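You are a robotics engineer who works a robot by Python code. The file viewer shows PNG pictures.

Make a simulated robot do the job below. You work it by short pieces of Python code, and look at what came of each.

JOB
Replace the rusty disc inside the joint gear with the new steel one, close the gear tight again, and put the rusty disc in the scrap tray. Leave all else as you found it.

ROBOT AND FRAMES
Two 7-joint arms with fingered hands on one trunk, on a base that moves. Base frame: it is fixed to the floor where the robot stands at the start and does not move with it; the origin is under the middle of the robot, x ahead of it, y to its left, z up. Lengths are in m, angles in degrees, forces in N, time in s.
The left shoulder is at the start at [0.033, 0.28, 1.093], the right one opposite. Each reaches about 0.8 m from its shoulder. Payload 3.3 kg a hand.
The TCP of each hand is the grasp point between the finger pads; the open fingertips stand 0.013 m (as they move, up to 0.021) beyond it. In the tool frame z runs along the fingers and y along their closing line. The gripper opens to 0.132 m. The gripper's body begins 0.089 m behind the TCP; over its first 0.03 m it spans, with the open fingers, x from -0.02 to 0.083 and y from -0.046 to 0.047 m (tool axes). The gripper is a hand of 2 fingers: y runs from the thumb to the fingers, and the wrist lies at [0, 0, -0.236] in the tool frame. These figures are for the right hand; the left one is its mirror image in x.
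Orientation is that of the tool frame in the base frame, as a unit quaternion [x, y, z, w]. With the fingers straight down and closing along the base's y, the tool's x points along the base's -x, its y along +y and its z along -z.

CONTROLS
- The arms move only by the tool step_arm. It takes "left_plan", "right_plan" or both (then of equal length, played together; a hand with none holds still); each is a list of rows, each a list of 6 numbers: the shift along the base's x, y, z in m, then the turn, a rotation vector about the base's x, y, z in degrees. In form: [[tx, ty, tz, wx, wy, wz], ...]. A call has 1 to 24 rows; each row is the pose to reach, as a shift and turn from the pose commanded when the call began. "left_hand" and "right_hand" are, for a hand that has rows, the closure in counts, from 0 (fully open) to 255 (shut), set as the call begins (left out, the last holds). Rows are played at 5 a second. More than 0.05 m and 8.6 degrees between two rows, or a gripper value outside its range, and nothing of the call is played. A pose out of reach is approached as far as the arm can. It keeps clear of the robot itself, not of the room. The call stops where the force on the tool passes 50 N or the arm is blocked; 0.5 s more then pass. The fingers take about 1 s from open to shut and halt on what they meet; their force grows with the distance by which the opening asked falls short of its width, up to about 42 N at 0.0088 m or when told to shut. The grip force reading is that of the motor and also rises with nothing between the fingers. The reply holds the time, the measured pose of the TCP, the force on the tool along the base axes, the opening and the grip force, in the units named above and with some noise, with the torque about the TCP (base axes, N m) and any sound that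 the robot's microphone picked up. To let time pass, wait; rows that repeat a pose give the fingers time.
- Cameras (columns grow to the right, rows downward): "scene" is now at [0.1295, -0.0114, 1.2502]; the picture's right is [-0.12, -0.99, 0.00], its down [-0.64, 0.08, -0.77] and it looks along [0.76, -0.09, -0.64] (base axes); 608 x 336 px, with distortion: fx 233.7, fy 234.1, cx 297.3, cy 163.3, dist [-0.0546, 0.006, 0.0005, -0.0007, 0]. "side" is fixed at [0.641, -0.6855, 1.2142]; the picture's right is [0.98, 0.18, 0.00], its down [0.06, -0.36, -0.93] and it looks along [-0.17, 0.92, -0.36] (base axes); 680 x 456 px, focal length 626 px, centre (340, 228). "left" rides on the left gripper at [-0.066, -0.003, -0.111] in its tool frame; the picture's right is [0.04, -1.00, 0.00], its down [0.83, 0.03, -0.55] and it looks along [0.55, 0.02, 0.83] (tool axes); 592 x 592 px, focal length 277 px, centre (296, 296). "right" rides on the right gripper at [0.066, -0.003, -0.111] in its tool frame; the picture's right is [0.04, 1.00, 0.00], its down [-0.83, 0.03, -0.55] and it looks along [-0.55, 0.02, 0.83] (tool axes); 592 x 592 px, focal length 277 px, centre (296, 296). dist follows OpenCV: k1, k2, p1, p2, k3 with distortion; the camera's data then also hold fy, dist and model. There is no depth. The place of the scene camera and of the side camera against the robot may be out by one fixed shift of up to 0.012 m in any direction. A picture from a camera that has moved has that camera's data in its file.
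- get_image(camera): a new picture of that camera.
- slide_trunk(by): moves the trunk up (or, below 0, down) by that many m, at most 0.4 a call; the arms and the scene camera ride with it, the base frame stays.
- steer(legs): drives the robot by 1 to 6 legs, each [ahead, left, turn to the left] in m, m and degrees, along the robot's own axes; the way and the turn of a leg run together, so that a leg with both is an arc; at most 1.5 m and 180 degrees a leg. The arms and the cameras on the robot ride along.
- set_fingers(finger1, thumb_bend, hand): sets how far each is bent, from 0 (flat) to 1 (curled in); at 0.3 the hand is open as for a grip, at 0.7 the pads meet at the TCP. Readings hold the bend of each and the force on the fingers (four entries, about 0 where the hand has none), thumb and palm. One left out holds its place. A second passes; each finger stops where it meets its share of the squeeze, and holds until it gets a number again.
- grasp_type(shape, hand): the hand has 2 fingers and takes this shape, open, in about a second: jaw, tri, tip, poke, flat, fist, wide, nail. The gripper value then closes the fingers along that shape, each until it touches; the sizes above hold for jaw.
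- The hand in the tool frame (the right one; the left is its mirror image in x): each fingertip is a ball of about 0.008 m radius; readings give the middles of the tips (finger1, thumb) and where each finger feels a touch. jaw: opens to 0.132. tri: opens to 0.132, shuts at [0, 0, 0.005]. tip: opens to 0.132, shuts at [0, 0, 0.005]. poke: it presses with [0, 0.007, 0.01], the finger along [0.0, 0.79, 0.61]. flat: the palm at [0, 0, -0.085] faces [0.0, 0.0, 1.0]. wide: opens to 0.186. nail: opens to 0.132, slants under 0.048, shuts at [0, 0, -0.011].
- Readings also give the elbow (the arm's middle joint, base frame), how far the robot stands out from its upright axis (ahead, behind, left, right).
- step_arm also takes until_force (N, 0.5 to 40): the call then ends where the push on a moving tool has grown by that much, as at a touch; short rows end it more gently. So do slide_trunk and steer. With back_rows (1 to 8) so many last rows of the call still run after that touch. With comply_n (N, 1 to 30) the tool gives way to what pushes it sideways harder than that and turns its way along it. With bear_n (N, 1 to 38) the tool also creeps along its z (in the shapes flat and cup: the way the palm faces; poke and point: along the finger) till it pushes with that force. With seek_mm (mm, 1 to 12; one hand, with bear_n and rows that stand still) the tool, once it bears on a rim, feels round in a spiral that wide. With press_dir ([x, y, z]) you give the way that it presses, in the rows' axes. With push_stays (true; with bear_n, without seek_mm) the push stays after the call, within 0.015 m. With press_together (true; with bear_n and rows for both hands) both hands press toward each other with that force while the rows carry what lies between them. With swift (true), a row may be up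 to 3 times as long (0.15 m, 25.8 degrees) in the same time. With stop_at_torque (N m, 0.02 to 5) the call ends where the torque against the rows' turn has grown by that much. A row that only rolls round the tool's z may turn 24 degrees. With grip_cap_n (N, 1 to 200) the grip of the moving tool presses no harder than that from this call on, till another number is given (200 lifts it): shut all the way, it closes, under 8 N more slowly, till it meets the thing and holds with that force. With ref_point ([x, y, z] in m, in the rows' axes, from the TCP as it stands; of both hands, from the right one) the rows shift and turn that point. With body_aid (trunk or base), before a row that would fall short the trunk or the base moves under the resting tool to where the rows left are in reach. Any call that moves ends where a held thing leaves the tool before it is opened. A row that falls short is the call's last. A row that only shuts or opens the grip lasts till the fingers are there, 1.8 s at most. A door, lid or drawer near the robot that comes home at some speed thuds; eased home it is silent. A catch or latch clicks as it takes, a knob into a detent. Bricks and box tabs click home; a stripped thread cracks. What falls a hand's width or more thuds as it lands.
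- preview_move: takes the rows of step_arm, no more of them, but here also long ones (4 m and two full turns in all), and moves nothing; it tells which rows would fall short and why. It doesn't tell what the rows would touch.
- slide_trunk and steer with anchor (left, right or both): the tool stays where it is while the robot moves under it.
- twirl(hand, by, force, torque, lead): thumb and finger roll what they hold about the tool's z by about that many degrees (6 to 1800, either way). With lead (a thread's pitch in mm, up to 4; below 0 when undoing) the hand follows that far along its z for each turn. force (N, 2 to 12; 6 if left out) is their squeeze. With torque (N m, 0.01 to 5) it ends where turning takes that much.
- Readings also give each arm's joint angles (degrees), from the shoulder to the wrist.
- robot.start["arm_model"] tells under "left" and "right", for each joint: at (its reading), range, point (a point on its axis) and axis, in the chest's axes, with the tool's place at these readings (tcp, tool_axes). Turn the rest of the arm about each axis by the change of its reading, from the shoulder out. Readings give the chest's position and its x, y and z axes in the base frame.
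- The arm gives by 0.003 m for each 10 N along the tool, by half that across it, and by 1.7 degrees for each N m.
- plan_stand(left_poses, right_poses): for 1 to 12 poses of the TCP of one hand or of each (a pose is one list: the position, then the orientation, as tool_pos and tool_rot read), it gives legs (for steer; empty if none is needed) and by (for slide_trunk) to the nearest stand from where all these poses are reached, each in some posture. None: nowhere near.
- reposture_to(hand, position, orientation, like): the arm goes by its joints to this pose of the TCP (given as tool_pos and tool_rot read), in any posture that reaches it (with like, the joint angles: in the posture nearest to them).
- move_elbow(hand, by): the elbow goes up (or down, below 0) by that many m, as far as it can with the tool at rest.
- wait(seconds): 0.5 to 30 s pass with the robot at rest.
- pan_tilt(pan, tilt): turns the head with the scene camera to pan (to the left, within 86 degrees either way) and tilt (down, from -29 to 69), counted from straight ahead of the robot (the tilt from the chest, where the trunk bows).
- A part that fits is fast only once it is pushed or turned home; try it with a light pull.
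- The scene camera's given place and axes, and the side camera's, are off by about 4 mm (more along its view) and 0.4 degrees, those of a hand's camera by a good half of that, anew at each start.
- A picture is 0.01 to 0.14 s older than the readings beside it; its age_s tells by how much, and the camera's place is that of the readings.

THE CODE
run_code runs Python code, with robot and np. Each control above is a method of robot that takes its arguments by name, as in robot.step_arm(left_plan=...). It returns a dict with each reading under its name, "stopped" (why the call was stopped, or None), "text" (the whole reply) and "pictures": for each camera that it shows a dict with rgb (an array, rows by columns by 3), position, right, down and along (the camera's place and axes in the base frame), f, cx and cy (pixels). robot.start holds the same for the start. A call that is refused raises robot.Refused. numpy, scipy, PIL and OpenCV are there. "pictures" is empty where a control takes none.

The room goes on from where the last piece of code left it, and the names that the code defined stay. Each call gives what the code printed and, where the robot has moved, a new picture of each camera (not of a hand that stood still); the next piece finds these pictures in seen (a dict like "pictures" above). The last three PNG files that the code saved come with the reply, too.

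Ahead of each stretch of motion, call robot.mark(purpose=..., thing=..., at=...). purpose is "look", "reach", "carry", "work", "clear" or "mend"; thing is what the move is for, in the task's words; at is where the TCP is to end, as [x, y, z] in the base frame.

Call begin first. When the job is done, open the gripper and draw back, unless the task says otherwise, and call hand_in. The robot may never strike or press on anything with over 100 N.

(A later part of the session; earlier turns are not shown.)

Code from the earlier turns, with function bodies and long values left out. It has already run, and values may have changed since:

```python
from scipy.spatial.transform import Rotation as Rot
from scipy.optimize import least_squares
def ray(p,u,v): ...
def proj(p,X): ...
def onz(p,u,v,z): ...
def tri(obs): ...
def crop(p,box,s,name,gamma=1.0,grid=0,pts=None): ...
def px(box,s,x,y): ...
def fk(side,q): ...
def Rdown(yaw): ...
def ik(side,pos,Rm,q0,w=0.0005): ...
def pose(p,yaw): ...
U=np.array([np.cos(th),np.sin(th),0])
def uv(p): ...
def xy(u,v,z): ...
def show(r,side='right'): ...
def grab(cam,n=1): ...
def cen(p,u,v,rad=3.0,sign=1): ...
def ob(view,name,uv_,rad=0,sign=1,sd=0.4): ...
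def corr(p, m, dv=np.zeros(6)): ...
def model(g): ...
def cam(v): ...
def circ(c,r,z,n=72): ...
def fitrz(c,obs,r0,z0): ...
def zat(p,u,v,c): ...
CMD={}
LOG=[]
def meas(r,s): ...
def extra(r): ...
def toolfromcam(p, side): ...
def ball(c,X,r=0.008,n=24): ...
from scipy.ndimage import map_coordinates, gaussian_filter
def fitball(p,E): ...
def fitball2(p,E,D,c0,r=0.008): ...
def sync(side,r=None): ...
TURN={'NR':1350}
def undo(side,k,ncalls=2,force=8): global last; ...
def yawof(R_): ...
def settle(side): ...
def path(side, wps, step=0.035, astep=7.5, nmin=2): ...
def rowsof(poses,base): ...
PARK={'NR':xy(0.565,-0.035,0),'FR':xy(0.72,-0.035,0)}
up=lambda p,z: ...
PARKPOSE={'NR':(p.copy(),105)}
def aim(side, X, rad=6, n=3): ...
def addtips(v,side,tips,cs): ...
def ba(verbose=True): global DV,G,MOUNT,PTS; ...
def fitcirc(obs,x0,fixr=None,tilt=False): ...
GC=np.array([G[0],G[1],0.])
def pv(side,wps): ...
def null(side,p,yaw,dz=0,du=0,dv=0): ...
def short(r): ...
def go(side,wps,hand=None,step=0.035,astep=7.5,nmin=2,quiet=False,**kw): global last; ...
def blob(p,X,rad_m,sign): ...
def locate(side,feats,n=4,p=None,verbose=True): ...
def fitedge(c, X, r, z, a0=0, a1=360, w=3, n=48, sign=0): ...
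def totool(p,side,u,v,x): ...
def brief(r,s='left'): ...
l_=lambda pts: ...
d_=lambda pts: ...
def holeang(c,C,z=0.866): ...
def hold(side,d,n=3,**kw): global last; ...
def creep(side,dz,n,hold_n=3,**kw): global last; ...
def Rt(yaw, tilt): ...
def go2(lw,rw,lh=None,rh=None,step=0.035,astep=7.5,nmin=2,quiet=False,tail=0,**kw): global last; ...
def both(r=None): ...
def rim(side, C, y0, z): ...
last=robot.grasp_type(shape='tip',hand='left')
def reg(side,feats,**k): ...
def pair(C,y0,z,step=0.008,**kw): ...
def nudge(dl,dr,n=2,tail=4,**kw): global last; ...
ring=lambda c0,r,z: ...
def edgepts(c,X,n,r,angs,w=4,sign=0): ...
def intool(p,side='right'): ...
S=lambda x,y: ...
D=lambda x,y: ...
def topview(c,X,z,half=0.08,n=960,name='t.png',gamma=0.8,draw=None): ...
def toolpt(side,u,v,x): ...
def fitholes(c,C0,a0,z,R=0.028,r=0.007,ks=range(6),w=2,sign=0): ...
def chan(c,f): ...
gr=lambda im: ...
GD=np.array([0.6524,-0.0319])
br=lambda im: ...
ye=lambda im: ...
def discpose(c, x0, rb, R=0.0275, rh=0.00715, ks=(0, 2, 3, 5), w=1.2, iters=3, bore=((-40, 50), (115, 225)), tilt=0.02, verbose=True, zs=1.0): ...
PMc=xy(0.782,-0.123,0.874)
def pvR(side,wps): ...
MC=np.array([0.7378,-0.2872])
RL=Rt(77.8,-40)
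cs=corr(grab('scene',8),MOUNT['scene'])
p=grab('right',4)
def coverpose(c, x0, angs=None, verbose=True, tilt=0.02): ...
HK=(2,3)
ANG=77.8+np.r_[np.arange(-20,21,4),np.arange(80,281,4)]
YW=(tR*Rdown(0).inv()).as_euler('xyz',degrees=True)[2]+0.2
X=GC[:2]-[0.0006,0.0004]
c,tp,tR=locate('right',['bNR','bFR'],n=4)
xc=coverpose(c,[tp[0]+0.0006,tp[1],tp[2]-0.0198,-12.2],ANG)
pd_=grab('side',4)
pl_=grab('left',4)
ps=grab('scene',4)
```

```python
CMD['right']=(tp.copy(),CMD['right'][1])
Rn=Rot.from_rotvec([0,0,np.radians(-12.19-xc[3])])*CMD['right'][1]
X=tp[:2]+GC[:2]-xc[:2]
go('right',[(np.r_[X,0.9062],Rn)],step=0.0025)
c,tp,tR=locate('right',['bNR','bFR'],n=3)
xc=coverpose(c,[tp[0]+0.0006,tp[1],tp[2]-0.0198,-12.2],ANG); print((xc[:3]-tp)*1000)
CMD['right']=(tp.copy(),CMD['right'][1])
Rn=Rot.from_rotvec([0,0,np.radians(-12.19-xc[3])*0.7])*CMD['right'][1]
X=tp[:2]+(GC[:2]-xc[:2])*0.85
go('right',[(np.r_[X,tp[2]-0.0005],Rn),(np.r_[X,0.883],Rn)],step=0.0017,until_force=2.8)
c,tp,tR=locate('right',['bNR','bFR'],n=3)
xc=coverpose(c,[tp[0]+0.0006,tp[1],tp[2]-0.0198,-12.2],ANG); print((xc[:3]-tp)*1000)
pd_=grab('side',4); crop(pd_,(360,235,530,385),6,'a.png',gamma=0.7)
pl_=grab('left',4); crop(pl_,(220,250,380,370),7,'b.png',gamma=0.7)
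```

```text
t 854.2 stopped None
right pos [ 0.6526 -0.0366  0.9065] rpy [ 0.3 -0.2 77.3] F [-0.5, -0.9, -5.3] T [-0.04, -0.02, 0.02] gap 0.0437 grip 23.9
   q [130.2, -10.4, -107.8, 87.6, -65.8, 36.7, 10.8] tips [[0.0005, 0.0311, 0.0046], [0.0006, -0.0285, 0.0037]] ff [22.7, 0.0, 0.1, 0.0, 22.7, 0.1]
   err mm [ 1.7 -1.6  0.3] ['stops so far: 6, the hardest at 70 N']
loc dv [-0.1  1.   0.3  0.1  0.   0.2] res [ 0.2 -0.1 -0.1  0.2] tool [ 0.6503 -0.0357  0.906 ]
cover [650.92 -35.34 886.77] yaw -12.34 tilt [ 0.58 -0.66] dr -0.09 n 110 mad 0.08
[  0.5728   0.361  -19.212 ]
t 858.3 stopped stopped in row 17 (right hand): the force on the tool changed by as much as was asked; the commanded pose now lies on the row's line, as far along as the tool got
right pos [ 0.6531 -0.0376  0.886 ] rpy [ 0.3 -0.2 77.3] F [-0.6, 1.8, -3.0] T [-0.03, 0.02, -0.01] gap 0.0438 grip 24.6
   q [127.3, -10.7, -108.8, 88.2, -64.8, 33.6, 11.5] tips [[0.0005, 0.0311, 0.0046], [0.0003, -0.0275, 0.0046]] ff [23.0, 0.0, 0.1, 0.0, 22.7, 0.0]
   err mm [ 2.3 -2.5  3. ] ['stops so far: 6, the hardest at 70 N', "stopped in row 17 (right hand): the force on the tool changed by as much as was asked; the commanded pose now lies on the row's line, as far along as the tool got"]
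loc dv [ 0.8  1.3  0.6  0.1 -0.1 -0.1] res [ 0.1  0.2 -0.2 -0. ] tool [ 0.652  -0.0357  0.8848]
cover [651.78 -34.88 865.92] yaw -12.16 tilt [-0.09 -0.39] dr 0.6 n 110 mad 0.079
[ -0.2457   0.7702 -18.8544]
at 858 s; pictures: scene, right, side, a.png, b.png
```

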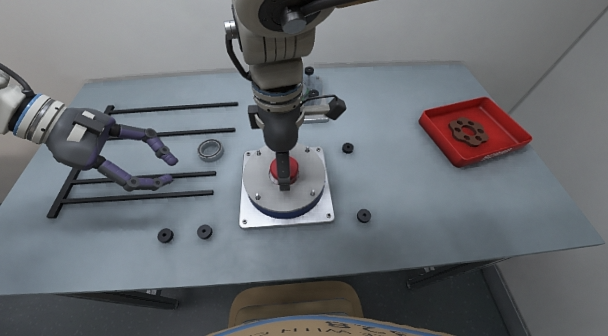

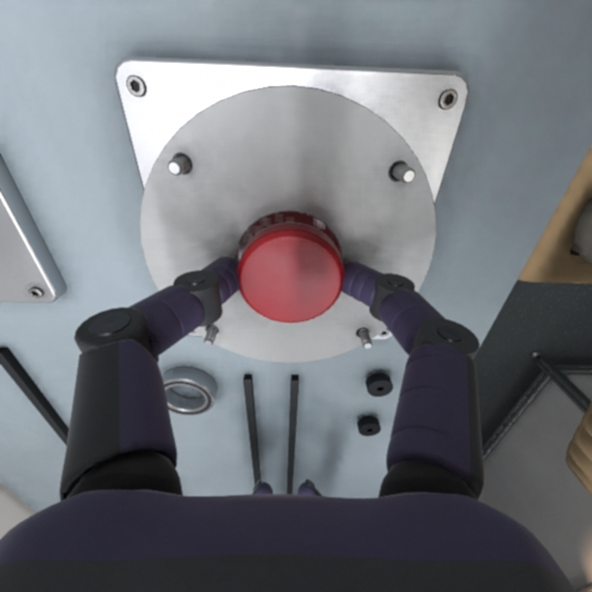

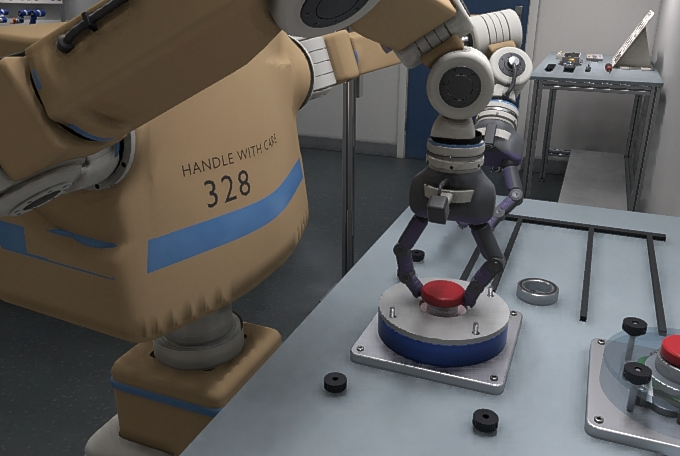

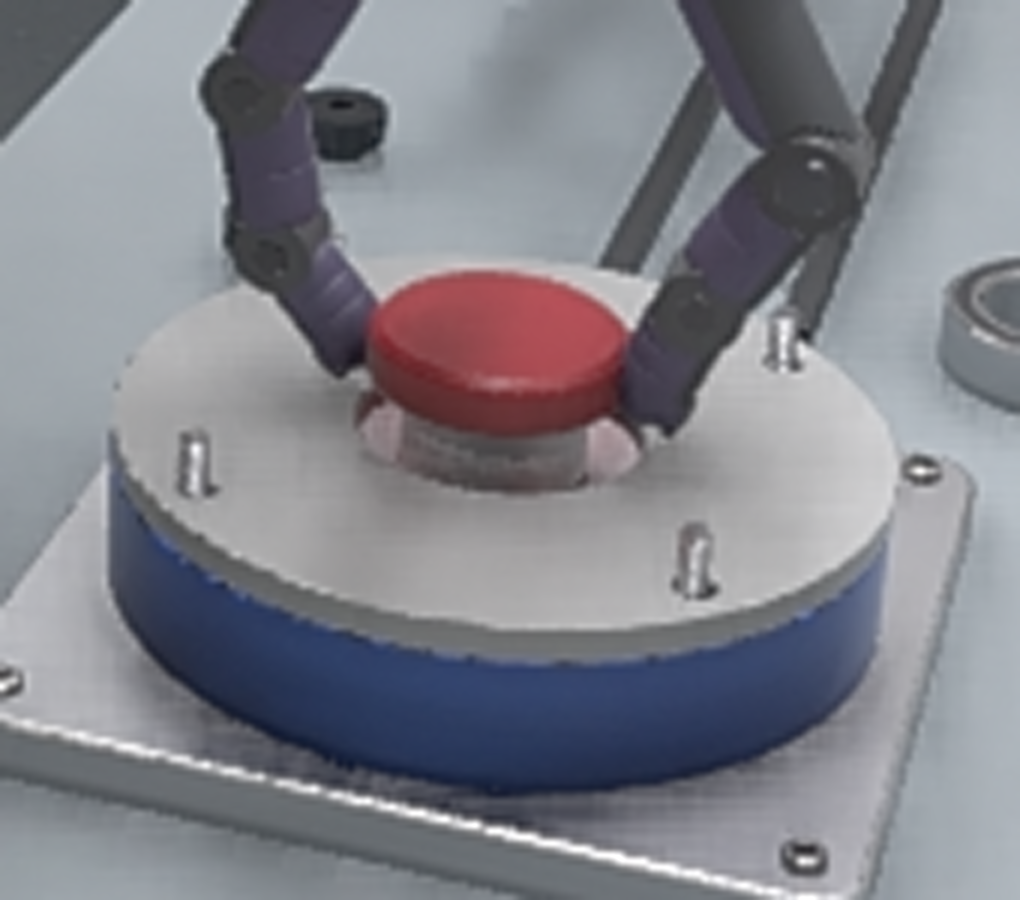

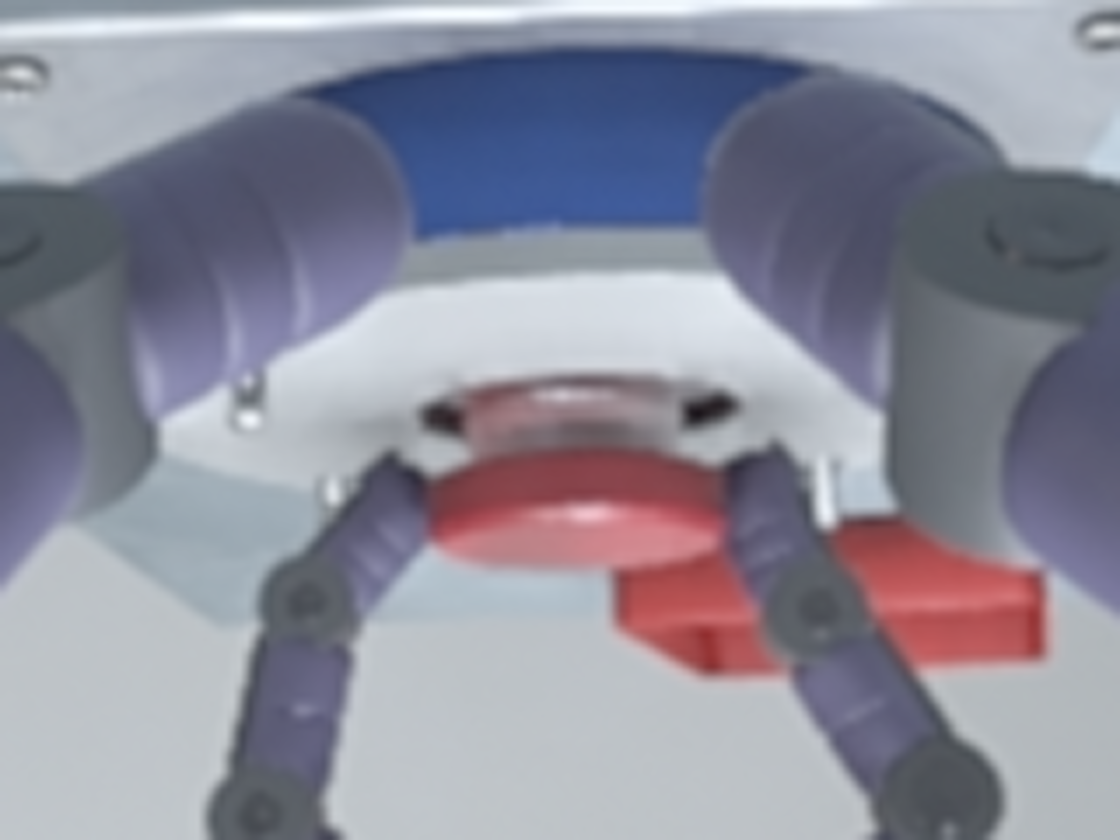

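```python
CMD['right']=(tp.copy(),CMD['right'][1])
hold('right',[0.0005,0.0002,-0.0012],3)
c,tp,tR=locate('right',['bNR','bFR','nNR','nFR'],n=4)
xc=coverpose(c,[0.6518,-0.0349,0.866,-12.2],ANG); print((xc[:3]-tp)*1000)
print('cap',fitedge(c,tp,0.0245,0.8852,a0=77.8-60,a1=77.8+60,w=3))
CMD['left']=(meas(last,'left')[0],CMD['left'][1])
print(pvR('left',[(xy(0.644,0.20,0.905),RL),(xy(0.644,0.149,0.89),RL),(xy(0.644,0.149,0.875),RL)]))
```

```text
859.0 pos [0.653, -0.0374, 0.885] rpy [ 0.3 -0.2 77.3] mF [-0.3, 0.53, -1.44] T [-0.01, 0.0, -0.04] gap 0.0438 grip 24.3 ff 23.1 22.9
     tips [[0.5, 31.1, 4.6], [0.3, -27.5, 4.6]] touch [[0.3, 26.4, 5.1], [0.0, -23.1, 4.4]] None
loc dv [ 0.4  1.4 -0.4  0.  -0.   0.5] res [-0.3 -0.8  0.3  0.1  0.   0.1 -0.1  0.2] tool [ 0.6524 -0.0356  0.8845]
cover [652.01 -34.76 866.45] yaw -12.31 tilt [-0.12 -0.19] dr 0.6 n 110 mad 0.073
[ -0.3914   0.8374 -18.0136]
cap (array([ 0.6513, -0.0352,  0.0245]), np.float64(0.05832387603353292))
every row is in reach
at 859 s; pictures: scene, side
```

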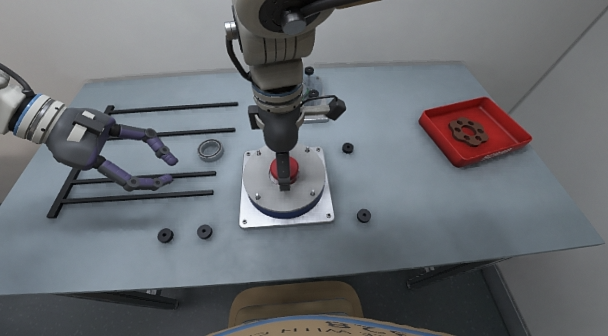

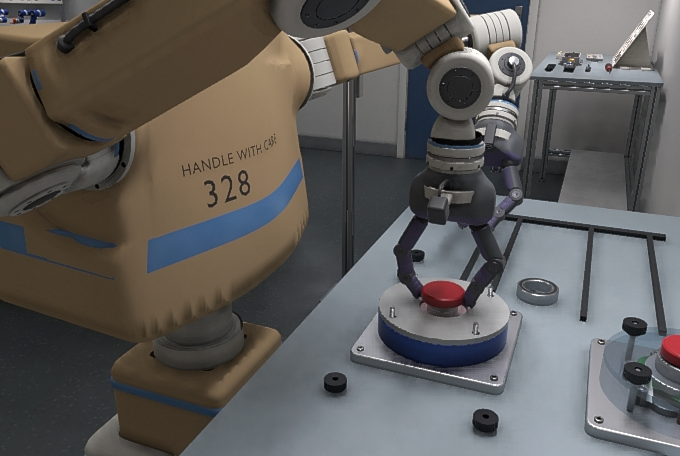

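```python
RTP=tp.copy()
PH=xy(0.6445,0.149,0.879)
robot.mark(purpose='reach',thing='cover, held down while the cap is pulled',at=PH.tolist())
go('left',[(xy(0.6445,0.19,0.905),RL,0.03),(xy(0.6445,0.149,0.889),RL,0.014)])
go('left',[(xy(0.6445,0.149,0.872),RL)],step=0.0025,until_force=4)
print(last.get('left_touch'))
pd_=grab('side',4); crop(pd_,(360,160,560,385),5,'a.png',gamma=0.7)
```

```text
t 862.0 stopped None
left pos [0.661  0.0066 0.8883] rpy [-0.1 39.8 77.5] F [-0.3, 0.0, -0.1] T [-0.03, 0.04, -0.01] gap 0.0194 grip 0.1
   q [106.3, 37.0, -96.9, 121.0, -45.0, 10.4, 0.8] tips [[-0.0005, 0.0183, 0.0047], [0.0004, -0.0179, 0.005]] ff [0.0, 0.0, 0.1, 0.1, 0.0, 0.0]
   err mm [-0.4 -1.7 -0.7] ['stops so far: 6, the hardest at 70 N']
t 864.0 stopped stopped in row 7 (left hand): the force on the tool changed by as much as was asked; the commanded pose now lies on the row's line, as far along as the tool got
left pos [0.6616 0.0073 0.8806] rpy [-0.3 40.1 77.7] F [0.1, 0.3, 1.8] T [-0.06, -0.01, 0.02] gap 0.0193 grip 0.1
   q [105.0, 37.0, -97.3, 121.0, -44.6, 9.3, -0.2] tips [[-0.0005, 0.0183, 0.0047], [0.0004, -0.0179, 0.005]] ff [0.4, 0.1, 0.0, 0.0, 1.2, 0.1]
   err mm [ 0.2 -1.   8.6] ['stops so far: 6, the hardest at 70 N', "stopped in row 7 (left hand): the force on the tool changed by as much as was asked; the commanded pose now lies on the row's line, as far along as the tool got"]
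[[-0.004, 0.0159, 0.0142], [-0.0052, -0.0204, 0.0141]]
at 864 s; pictures: scene, left, side, a.png
```

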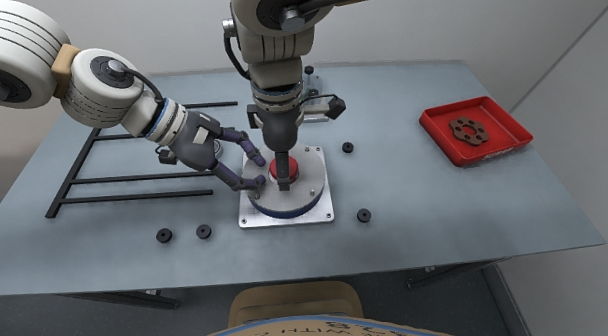

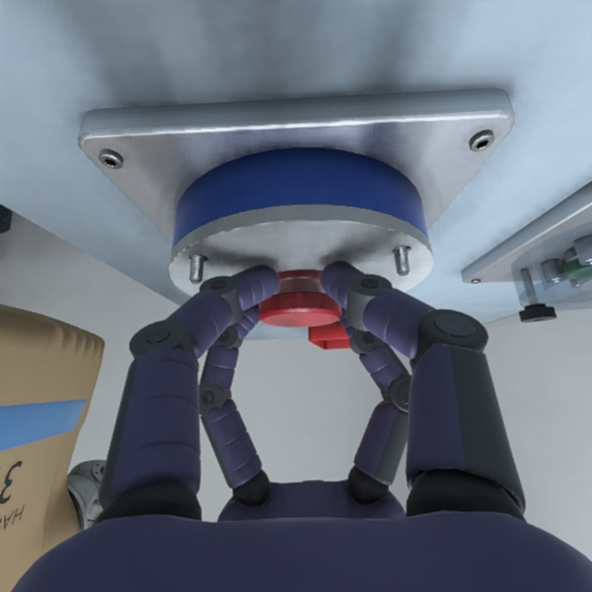

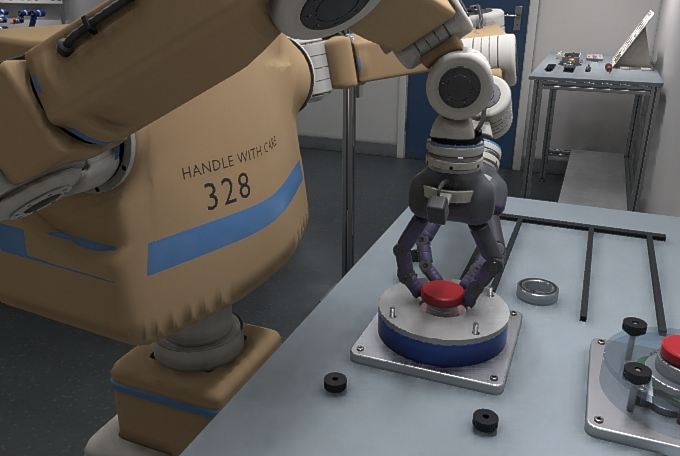

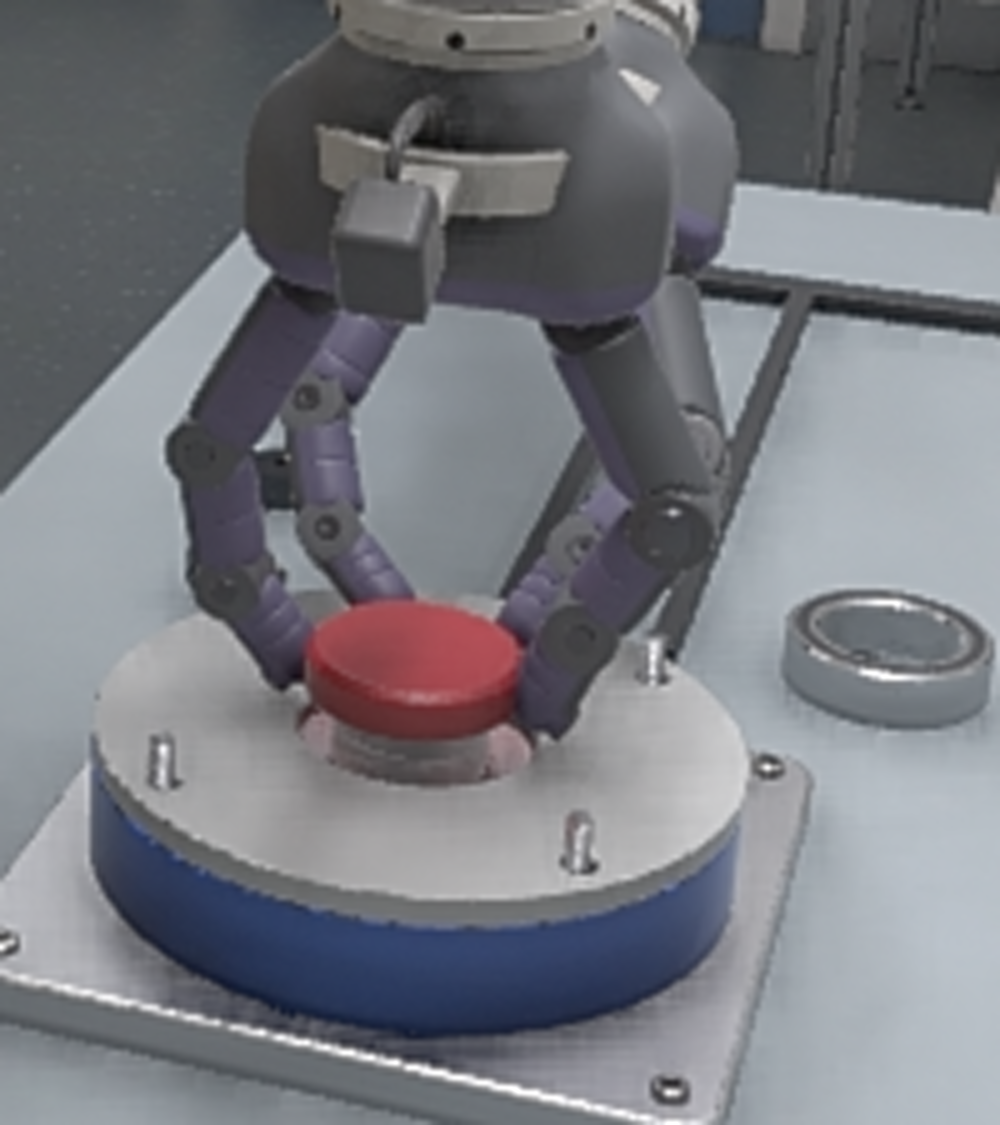

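```python
creep('left',-0.0045,3,2)
robot.mark(purpose='work',thing='red cap, pulled off the hub',at=[RTP[0],RTP[1],0.905])
if last['left_wrist_force'][2]>8 and not last['stopped']:
    CMD['right']=(RTP.copy(),CMD['right'][1])
    creep('right',0.007,6,2)
    print(extra(last),last['left_wrist_force'])
pd_=grab('side',4); crop(pd_,(360,235,530,385),6,'a.png',gamma=0.7)
```

```text
865.0 pos [0.6616, 0.0072, 0.8802] mF [0.31, 1.43, 10.43] T [-0.07, 0.01, 0.03] gap 0.0203 grip 0.2 ff 5.1 5.6
     tips [[-0.5, 18.3, 4.7], [0.1, -18.6, 4.0]] touch [[-4.8, 15.9, 13.6], [-4.7, -20.2, 14.3]] None
867.0 pos [0.6535, -0.0356, 0.8915] mF [0.08, 0.13, -0.59] T [-0.02, -0.02, 0.01] gap 0.0438 grip 24.1 ff 22.9 22.9
     tips [[0.5, 31.1, 4.6], [-0.2, -28.5, 3.6]] touch [[-0.6, 25.8, 5.0], [0.1, -23.2, 4.8]] None
["right joints allow a turn about the tool's z of: [170.0, -100.0]", 'heard: pop', 'stops so far: 6, the hardest at 70 N'] [0.2, 1.3, 10.7]
at 867 s; pictures: scene, right, side, a.png
```

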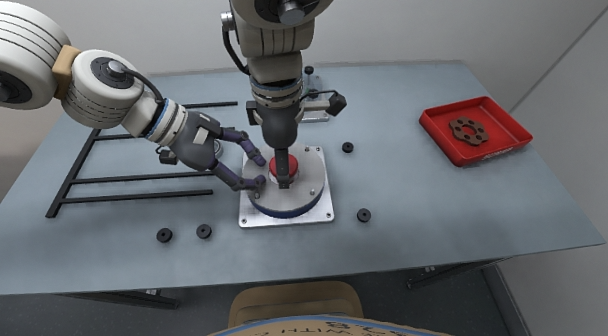

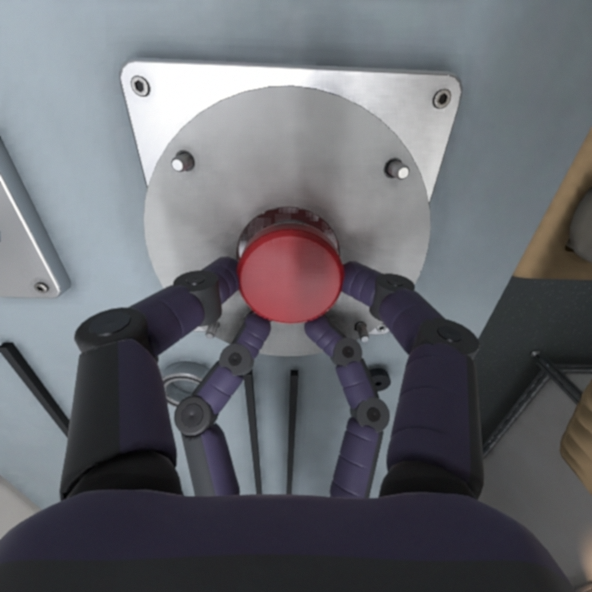

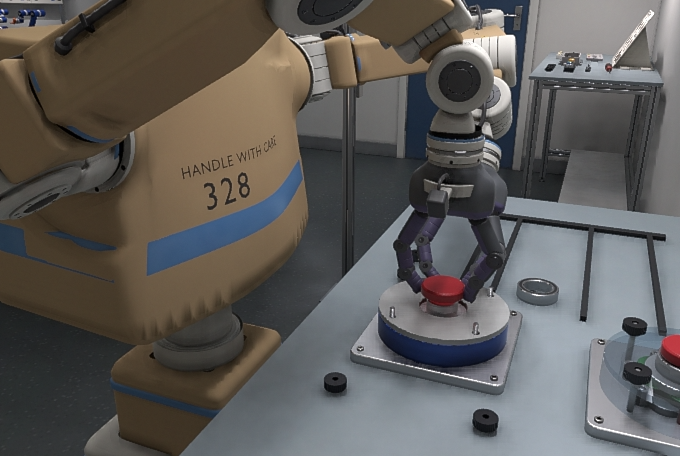

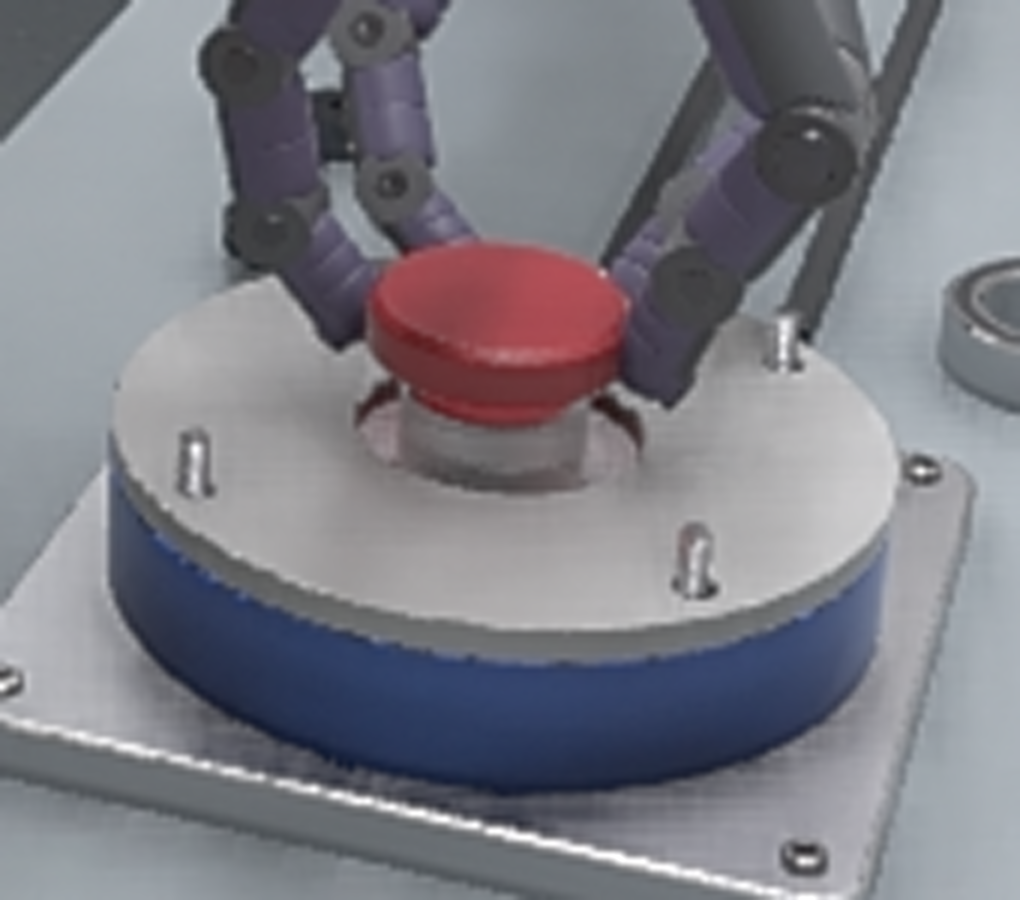

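```python
BP=np.array([0.7784,0.1018]); PK=xy(0.675,-0.125,0.838)
hold('right',[0.0010,0.0,0],2)
robot.mark(purpose='carry',thing='red cap to the table; left hand to the bearing',at=PK.tolist())
CMD['right']=(meas(last,'right')[0],CMD['right'][1]); CMD['left']=(meas(last,'left')[0]-[0,0,0.004],CMD['left'][1])
rp=CMD['right'][0]; lp=CMD['left'][0]
go2([(lp+[0,0,0.02],None,0.008),(xy(0.655,0.19,0.915),Rt(65,-33),0.025),(xy(0.73,0.262,0.90),Rdown(-5)),(np.r_[BP,0.865],Rdown(-12.2),0.018)],
    [(rp+[0,0,0.012],None,0.005),(rp+[0,0,0.027],None,0.012),(xy(0.665,-0.06,0.915),None,0.025),(np.r_[PK[:2],0.885],None,0.02),(np.r_[PK[:2],0.847],None,0.011)],lh=128)
go('right',[(np.r_[PK[:2],0.832],None)],step=0.0025,until_force=2.5)
p=grab('left',6); c=corr(p,MOUNT['left']); tpl,tRl=toolfromcam(p,'left'); print(tpl)
topview(c,BP,0.8345,half=0.045,name='a.png')
pd_=grab('side',8); cd=corr(pd_,MOUNT['side'],DV['D0']); crop(pd_,(400,265,490,335),12,'b.png',gamma=0.7)
```

```text
867.5 pos [0.6538, -0.0353, 0.8906] rpy [ 0.1 -0.2 77.3] mF None T [0.0, 0.03, 0.0] gap 0.0438 grip 24.1 ff 22.9 22.9
     tips [[0.5, 31.1, 4.6], [-0.2, -28.5, 3.6]] touch [[-0.1, 26.1, 5.2], [0.0, -22.8, 4.3]] None
872.8 left uv [0.739  0.2651 0.8636] Fuv [0.1 0.2 0.1] T [-0.03, 0.02, -0.01] gap 0.0652 ff 0.0 0.0 touch [] None
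872.8 right uv [ 0.6764 -0.1266  0.8457] Fuv [-0.1 -0.7  0. ] T [0.0, 0.0, 0.04] gap 0.0438 ff 22.4 22.4 touch [[650.2, -126.0, 841.8], [700.2, -126.5, 841.6]] None
t 874.9 stopped stopped in row 8 (right hand): the force on the tool changed by as much as was asked; the commanded pose now lies on the row's line, as far along as the tool got
right pos [ 0.632  -0.2665  0.8373] rpy [ 0.2 -0.3 77.3] F [0.2, -0.4, 0.5] T [0.01, 0.01, 0.0] gap 0.0438 grip 24.1
   q [124.8, 28.1, -121.3, 112.7, -65.0, 19.0, -8.2] tips [[0.0, 0.0305, 0.0048], [-0.0002, -0.0285, 0.0036]] ff [23.0, 0.1, 0.0, 0.0, 23.0, 0.1]
   err mm [-0.9 -0.6  5.3] ['stops so far: 6, the hardest at 70 N', "stopped in row 8 (right hand): the force on the tool changed by as much as was asked; the commanded pose now lies on the row's line, as far along as the tool got"]
[0.7796 0.103  0.8635]
at 875 s; pictures: scene, right, left, side, a.png, b.png
```

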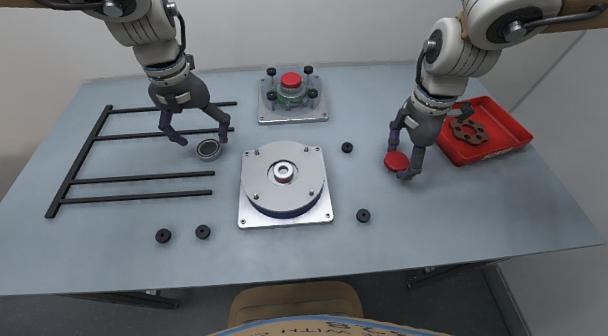

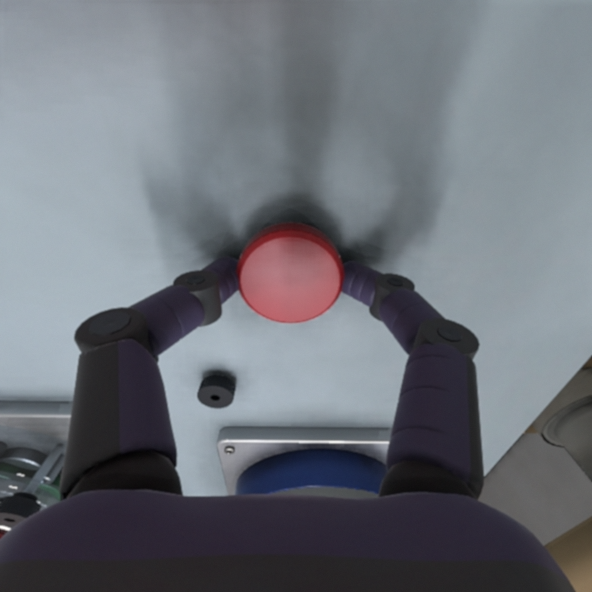

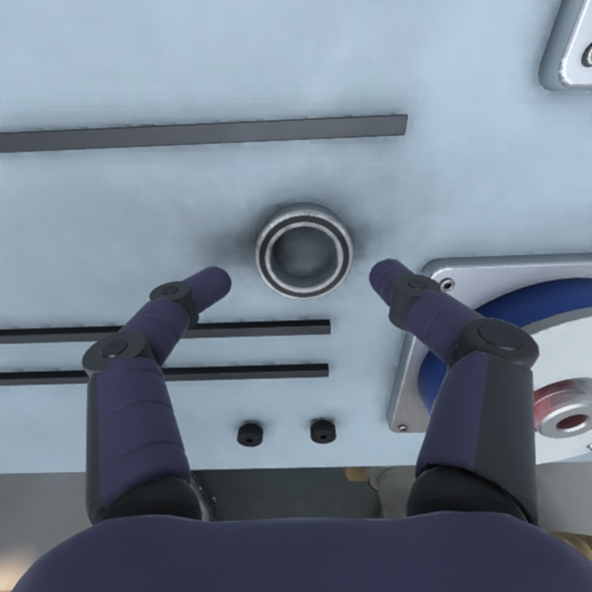

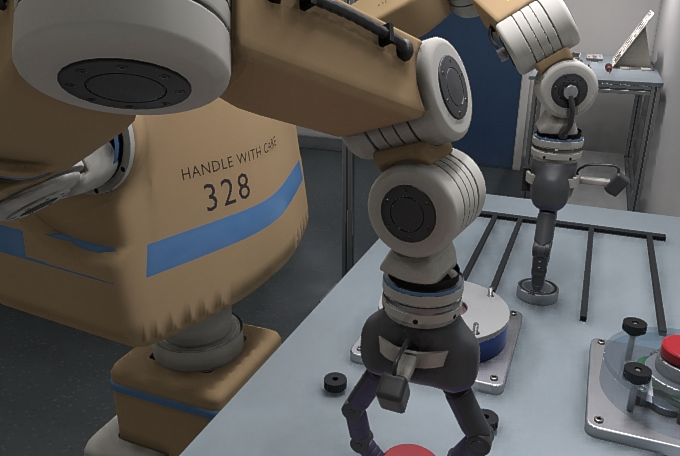

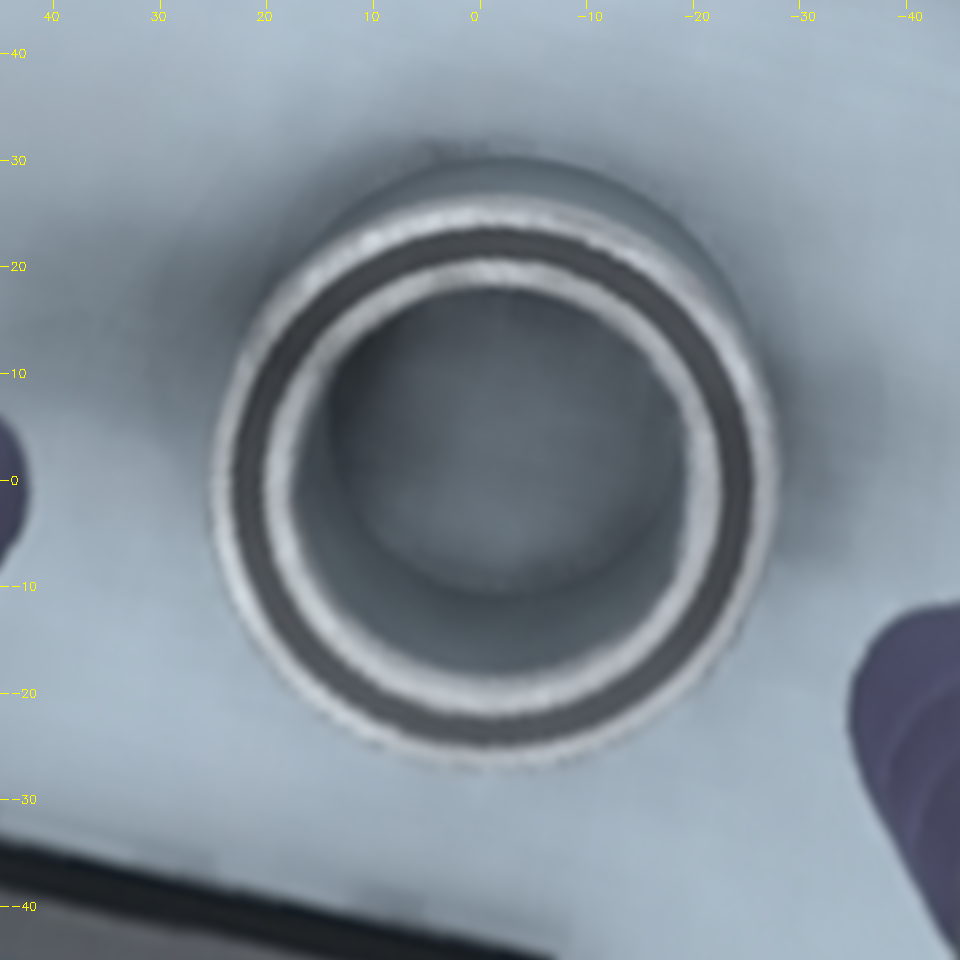

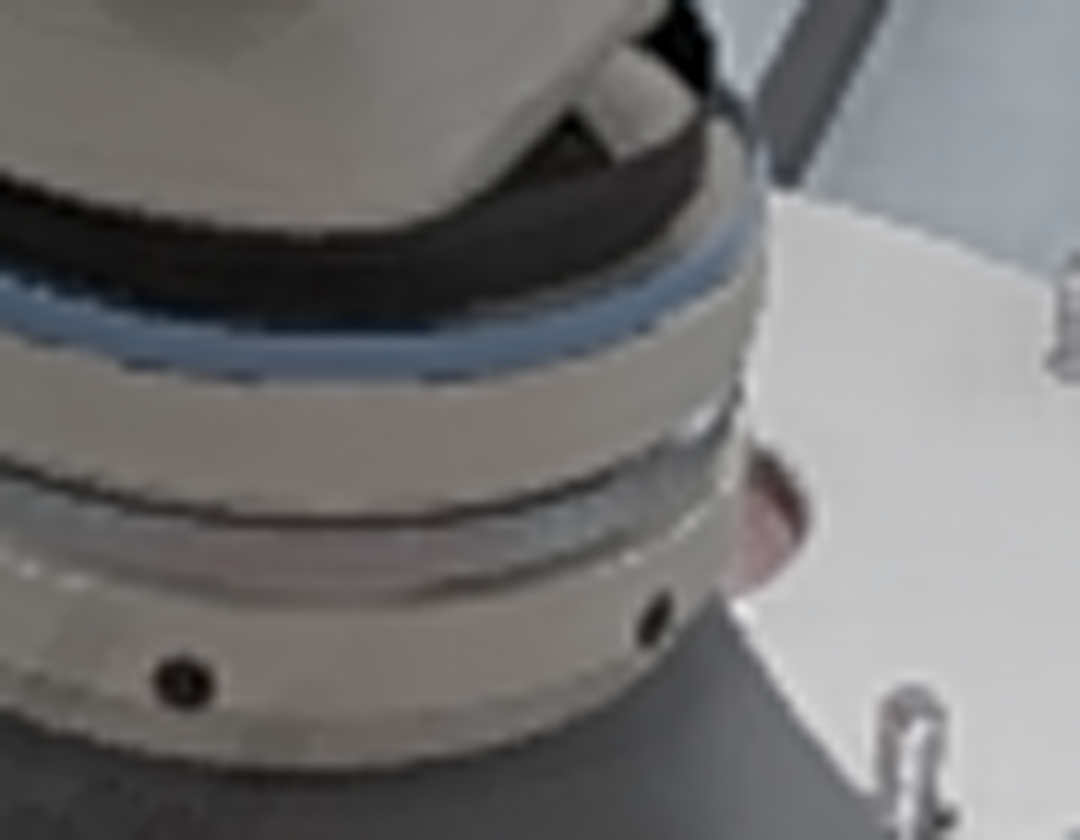

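```python
print(TURN, {k:(np.round(v[0],4) if isinstance(v,tuple) else v) for k,v in PARKPOSE.items()}, PARK)
for i,r in enumerate(LOG):
    if 'fingers rolled' in r or any('roll' in l for l in extra(r)):
        s='right' if r['right_tool_pos'][1]>-0.12 else 'left'
        print(i,r['t'],s,r[s+'_tool_pos'],'yaw',round((Rot.from_quat(r[s+'_tool_rot'])*Rdown(0).inv()).as_euler('xyz',degrees=True)[2]),'gap',r[s+'_finger_gap'],r[s+'_finger_force'],[e for e in extra(r) if 'joints allow' not in e and 'stops so far' not in e])
```

```text
{'NR': 1520.0, 'FR': 1520.0, 'FL': 1510.0, 'NL': 1480.0} {'NR': array([ 0.5443, -0.154 ,  0.8332]), 'FR': array([ 0.6949, -0.1873,  0.8344]), 'FL': array([0.6101, 0.1905, 0.8344]), 'NL': array([0.5949, 0.1228, 0.8358]), 'cap': array([ 0.7208, -0.2862,  0.8367]), 'brg': array([0.7784, 0.1018, 0.8473])} {'NR': array([ 0.5446, -0.1546,  0.    ]), 'FR': array([ 0.696 , -0.1876,  0.    ]), 'FL': array([0.6094, 0.1895, 0.    ]), 'NL': array([0.5945, 0.1211, 0.    ]), 'cap': array([ 0.7208, -0.2851,  0.    ]), 'brg': array([0.7795, 0.1013, 0.    ])}
2 119.3 right [0.5967, -0.0722, 0.8883] yaw -111 gap 0.0187 8.4 ['fingers rolled: -170.0', 'strokes: 2', 'stopped: it has come off its thread and is still held']
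9 200.4 right [0.6868, -0.0908, 0.8817] yaw -112 gap 0.029 0.0 ['fingers rolled: -980.0', 'strokes: 8']
10 242.6 right [0.6875, -0.0898, 0.8896] yaw -111 gap 0.0189 10.4 ['fingers rolled: -540.0', 'strokes: 4', 'stopped: it has come off its thread and is still held']
17 324.6 left [0.7073, 0.0019, 0.8839] yaw -122 gap 0.0281 0.1 ['fingers rolled: -970.0', 'strokes: 6']
18 393.2 left [0.7058, 0.0007, 0.8902] yaw -122 gap 0.0174 11.1 ['fingers rolled: -540.0', 'strokes: 7', 'stopped: it has come off its thread and is still held']
24 446.4 left [0.6152, 0.0227, 0.8904] yaw 28 gap 0.0147 10.0 ['heard: pop', 'fingers rolled: -220.0', 'strokes: 3', 'stopped: it has come off its thread and is still held']
27 542.9 left [0.6149, 0.0213, 0.8875] yaw -152 gap 0.0194 9.7 ['fingers rolled: -900.0', 'strokes: 6', 'stopped: it has come off its thread and is still held']
at 875 s; pictures: none, as the robot has not moved
```

```python
CAPPARK=meas(last,'right')[0].copy(); CMD['right']=(CAPPARK.copy(),CMD['right'][1]); CMD['left']=(tpl.copy(),CMD['left'][1])
eb,_=fitedge(c,BP,0.0245,0.8345,w=1.6,sign=1); eb2,_=fitedge(c,BP,0.0214,0.8345,w=1.6,sign=-1); print(eb,eb2,last['left_tool_pos'])
zoff=last['left_tool_pos'][2]-tpl[2]
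robot.mark(purpose='reach',thing='bearing (left hand); near right nut (right hand)',at=[eb[0],eb[1],0.846])
hold('right',[0,0,0],1,right_hand=128)
NRp=np.array([0.5444,-0.1543])
XB=eb[:2]-0.0004*U[:2]
go2([(np.r_[XB,0.853],None),(np.r_[XB,0.8455],None)],[(CAPPARK+[0,0,0.035],None,0.018),(np.r_[NRp+[0.01,-0.015],0.875],77.8),(np.r_[NRp,0.86],77.8,0.015)])
p=grab('left',4); c=corr(p,MOUNT['left']); tpl,tRl=toolfromcam(p,'left'); print(tpl)
print(fitedge(c,XB,0.0245,0.8345,w=1.6,sign=1),last['left_fingertips'])
cs=corr(grab('scene',8),MOUNT['scene']); cd=corr(grab('side',8),MOUNT['side'],DV['D0'])
for nm,cc in (('scene',cs),('side',cd)): print(nm,'hub',fitedge(cc,GC,0.0177,0.8765,w=3),'hole',fitedge(cc,GC,0.0276,0.866,w=3))
crop(cd,(400,265,490,335),12,'b.png',gamma=0.7); crop(cd,(505,265,575,315),14,'a.png',gamma=0.7)
```

```text
[0.7777 0.1006 0.0246] [0.7777 0.1006 0.0214] [0.7784, 0.1016, 0.8636]
875.8 pos [0.6321, -0.2662, 0.8372] rpy [ 0.2 -0.3 77.3] mF [-0.34, -0.14, 0.43] T [0.0, 0.0, -0.01] gap 0.0653 grip 0.1 ff 0.0 0.1
     tips [[-0.7, 40.6, 5.1], [-0.1, -41.6, 3.4]] touch [] None
878.0 left uv [0.7371 0.2633 0.8453] Fuv [-0.5  0.4  0.6] T [-0.02, -0.02, -0.02] gap 0.0652 ff 0.0 0.0 touch [] None
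878.0 right uv [ 0.566  -0.0339  0.8576] Fuv [-0.4  0.   0.7] T [0.0, 0.02, -0.02] gap 0.0654 ff 0.0 0.0 touch [] None
[0.7757 0.1005 0.8473]
(array([0.7754, 0.1   , 0.0249]), np.float64(0.20165386730486462)) [[-0.0004, 0.0407, 0.0045], [0.0, -0.041, 0.0051]]
scene hub (array([ 0.6508, -0.0352,  0.0173]), np.float64(0.22907930099034907)) hole (array([ 0.652 , -0.0351,  0.0274]), np.float64(0.5986261721985173))
side hub (array([ 0.6508, -0.037 ,  0.018 ]), np.float64(0.33078445886180685)) hole (array([ 0.6524, -0.0338,  0.0275]), np.float64(0.38985429682215567))
at 878 s; pictures: scene, right, left, side, b.png, a.png
```

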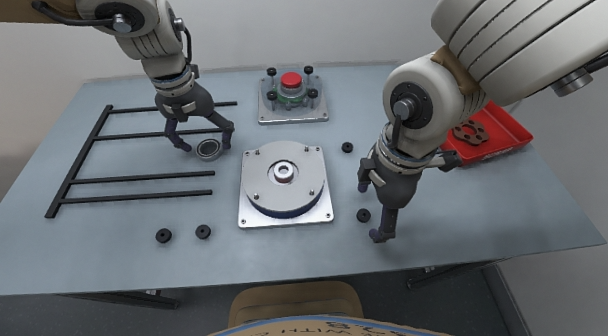

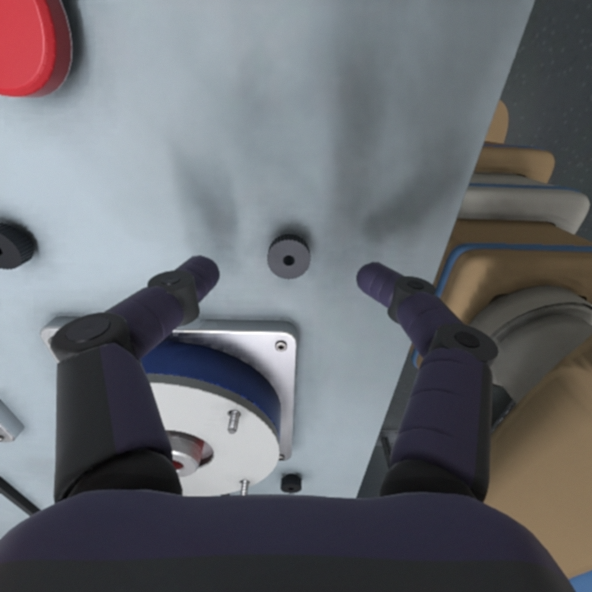

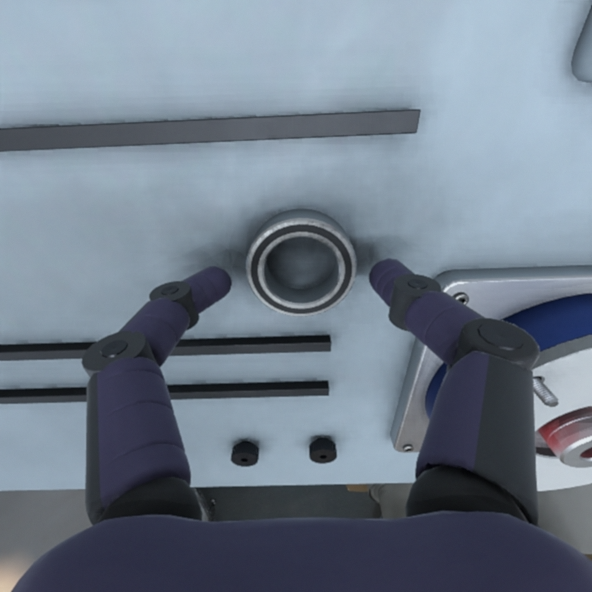

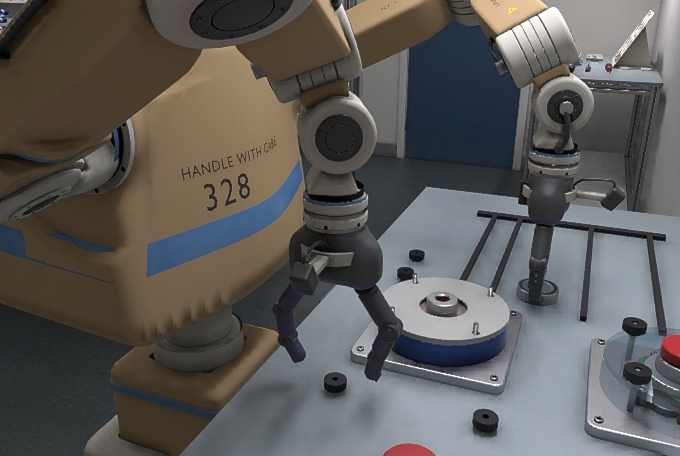

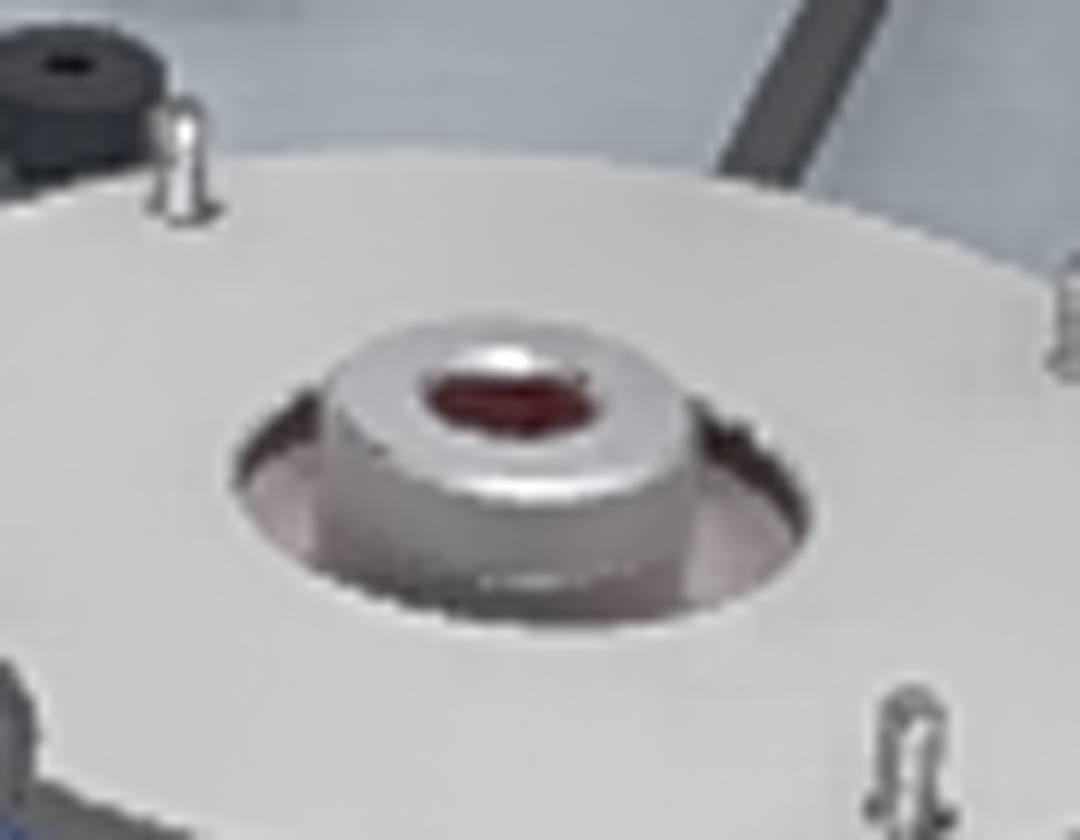

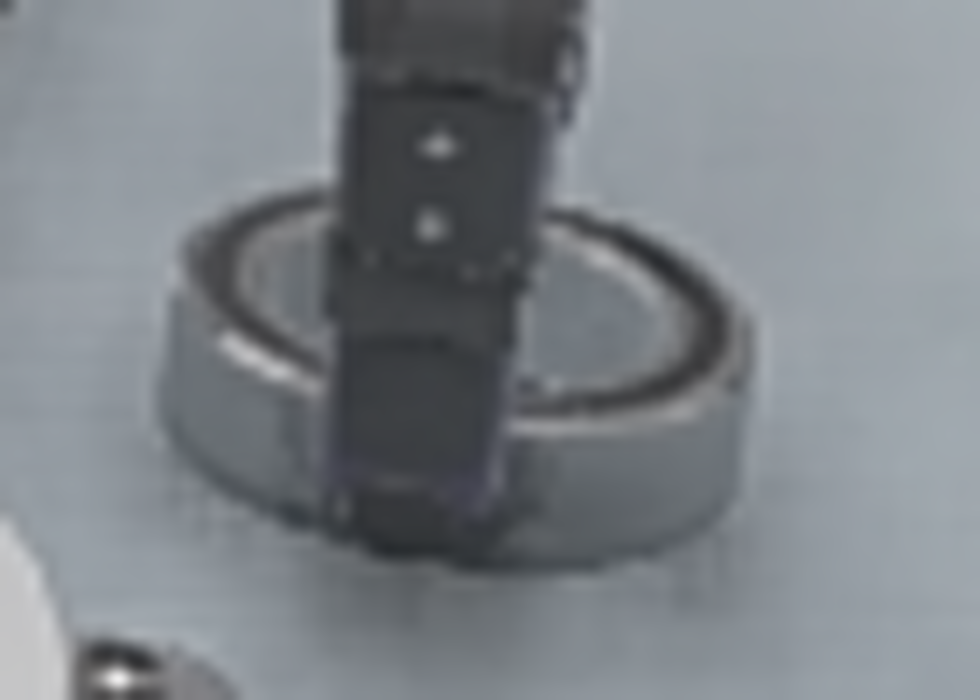

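```python
hold('left',[0.0007,-0.0007,0],4,left_hand=200,grip_cap_n=22)
k=0
while last['left_finger_force']<13 and k<4 and not last['stopped']:
    hold('left',[0,0,0.0005],3); k+=1
p=grab('left',3); c=corr(p,MOUNT['left']); crop(c,(170,150,430,350),4.5,'a.png',gamma=0.7)
```

```text
879.7 pos [0.7777, 0.0994, 0.8473] rpy [ -0.1  -0.1 -11.9] mF [-0.64, 1.86, 4.56] T [0.01, -0.01, 0.0] gap 0.0393 grip 12.1 ff 9.2 7.8
     tips [[-0.7, 26.8, 4.1], [0.5, -24.8, 3.4]] touch [[-0.2, 26.6, 12.9], [-1.6, -27.0, 13.2]] None
880.8 pos [0.7779, 0.099, 0.8474] rpy [ -0.1  -0.1 -11.9] mF [-0.59, 1.75, 3.81] T [0.04, -0.02, 0.02] gap 0.0391 grip 21.5 ff 17.0 15.3
     tips [[-0.1, 26.9, 5.3], [0.5, -24.8, 3.4]] touch [[0.1, 26.1, 13.0], [-1.2, -26.8, 13.2]] None
at 881 s; pictures: scene, left, side, a.png
```

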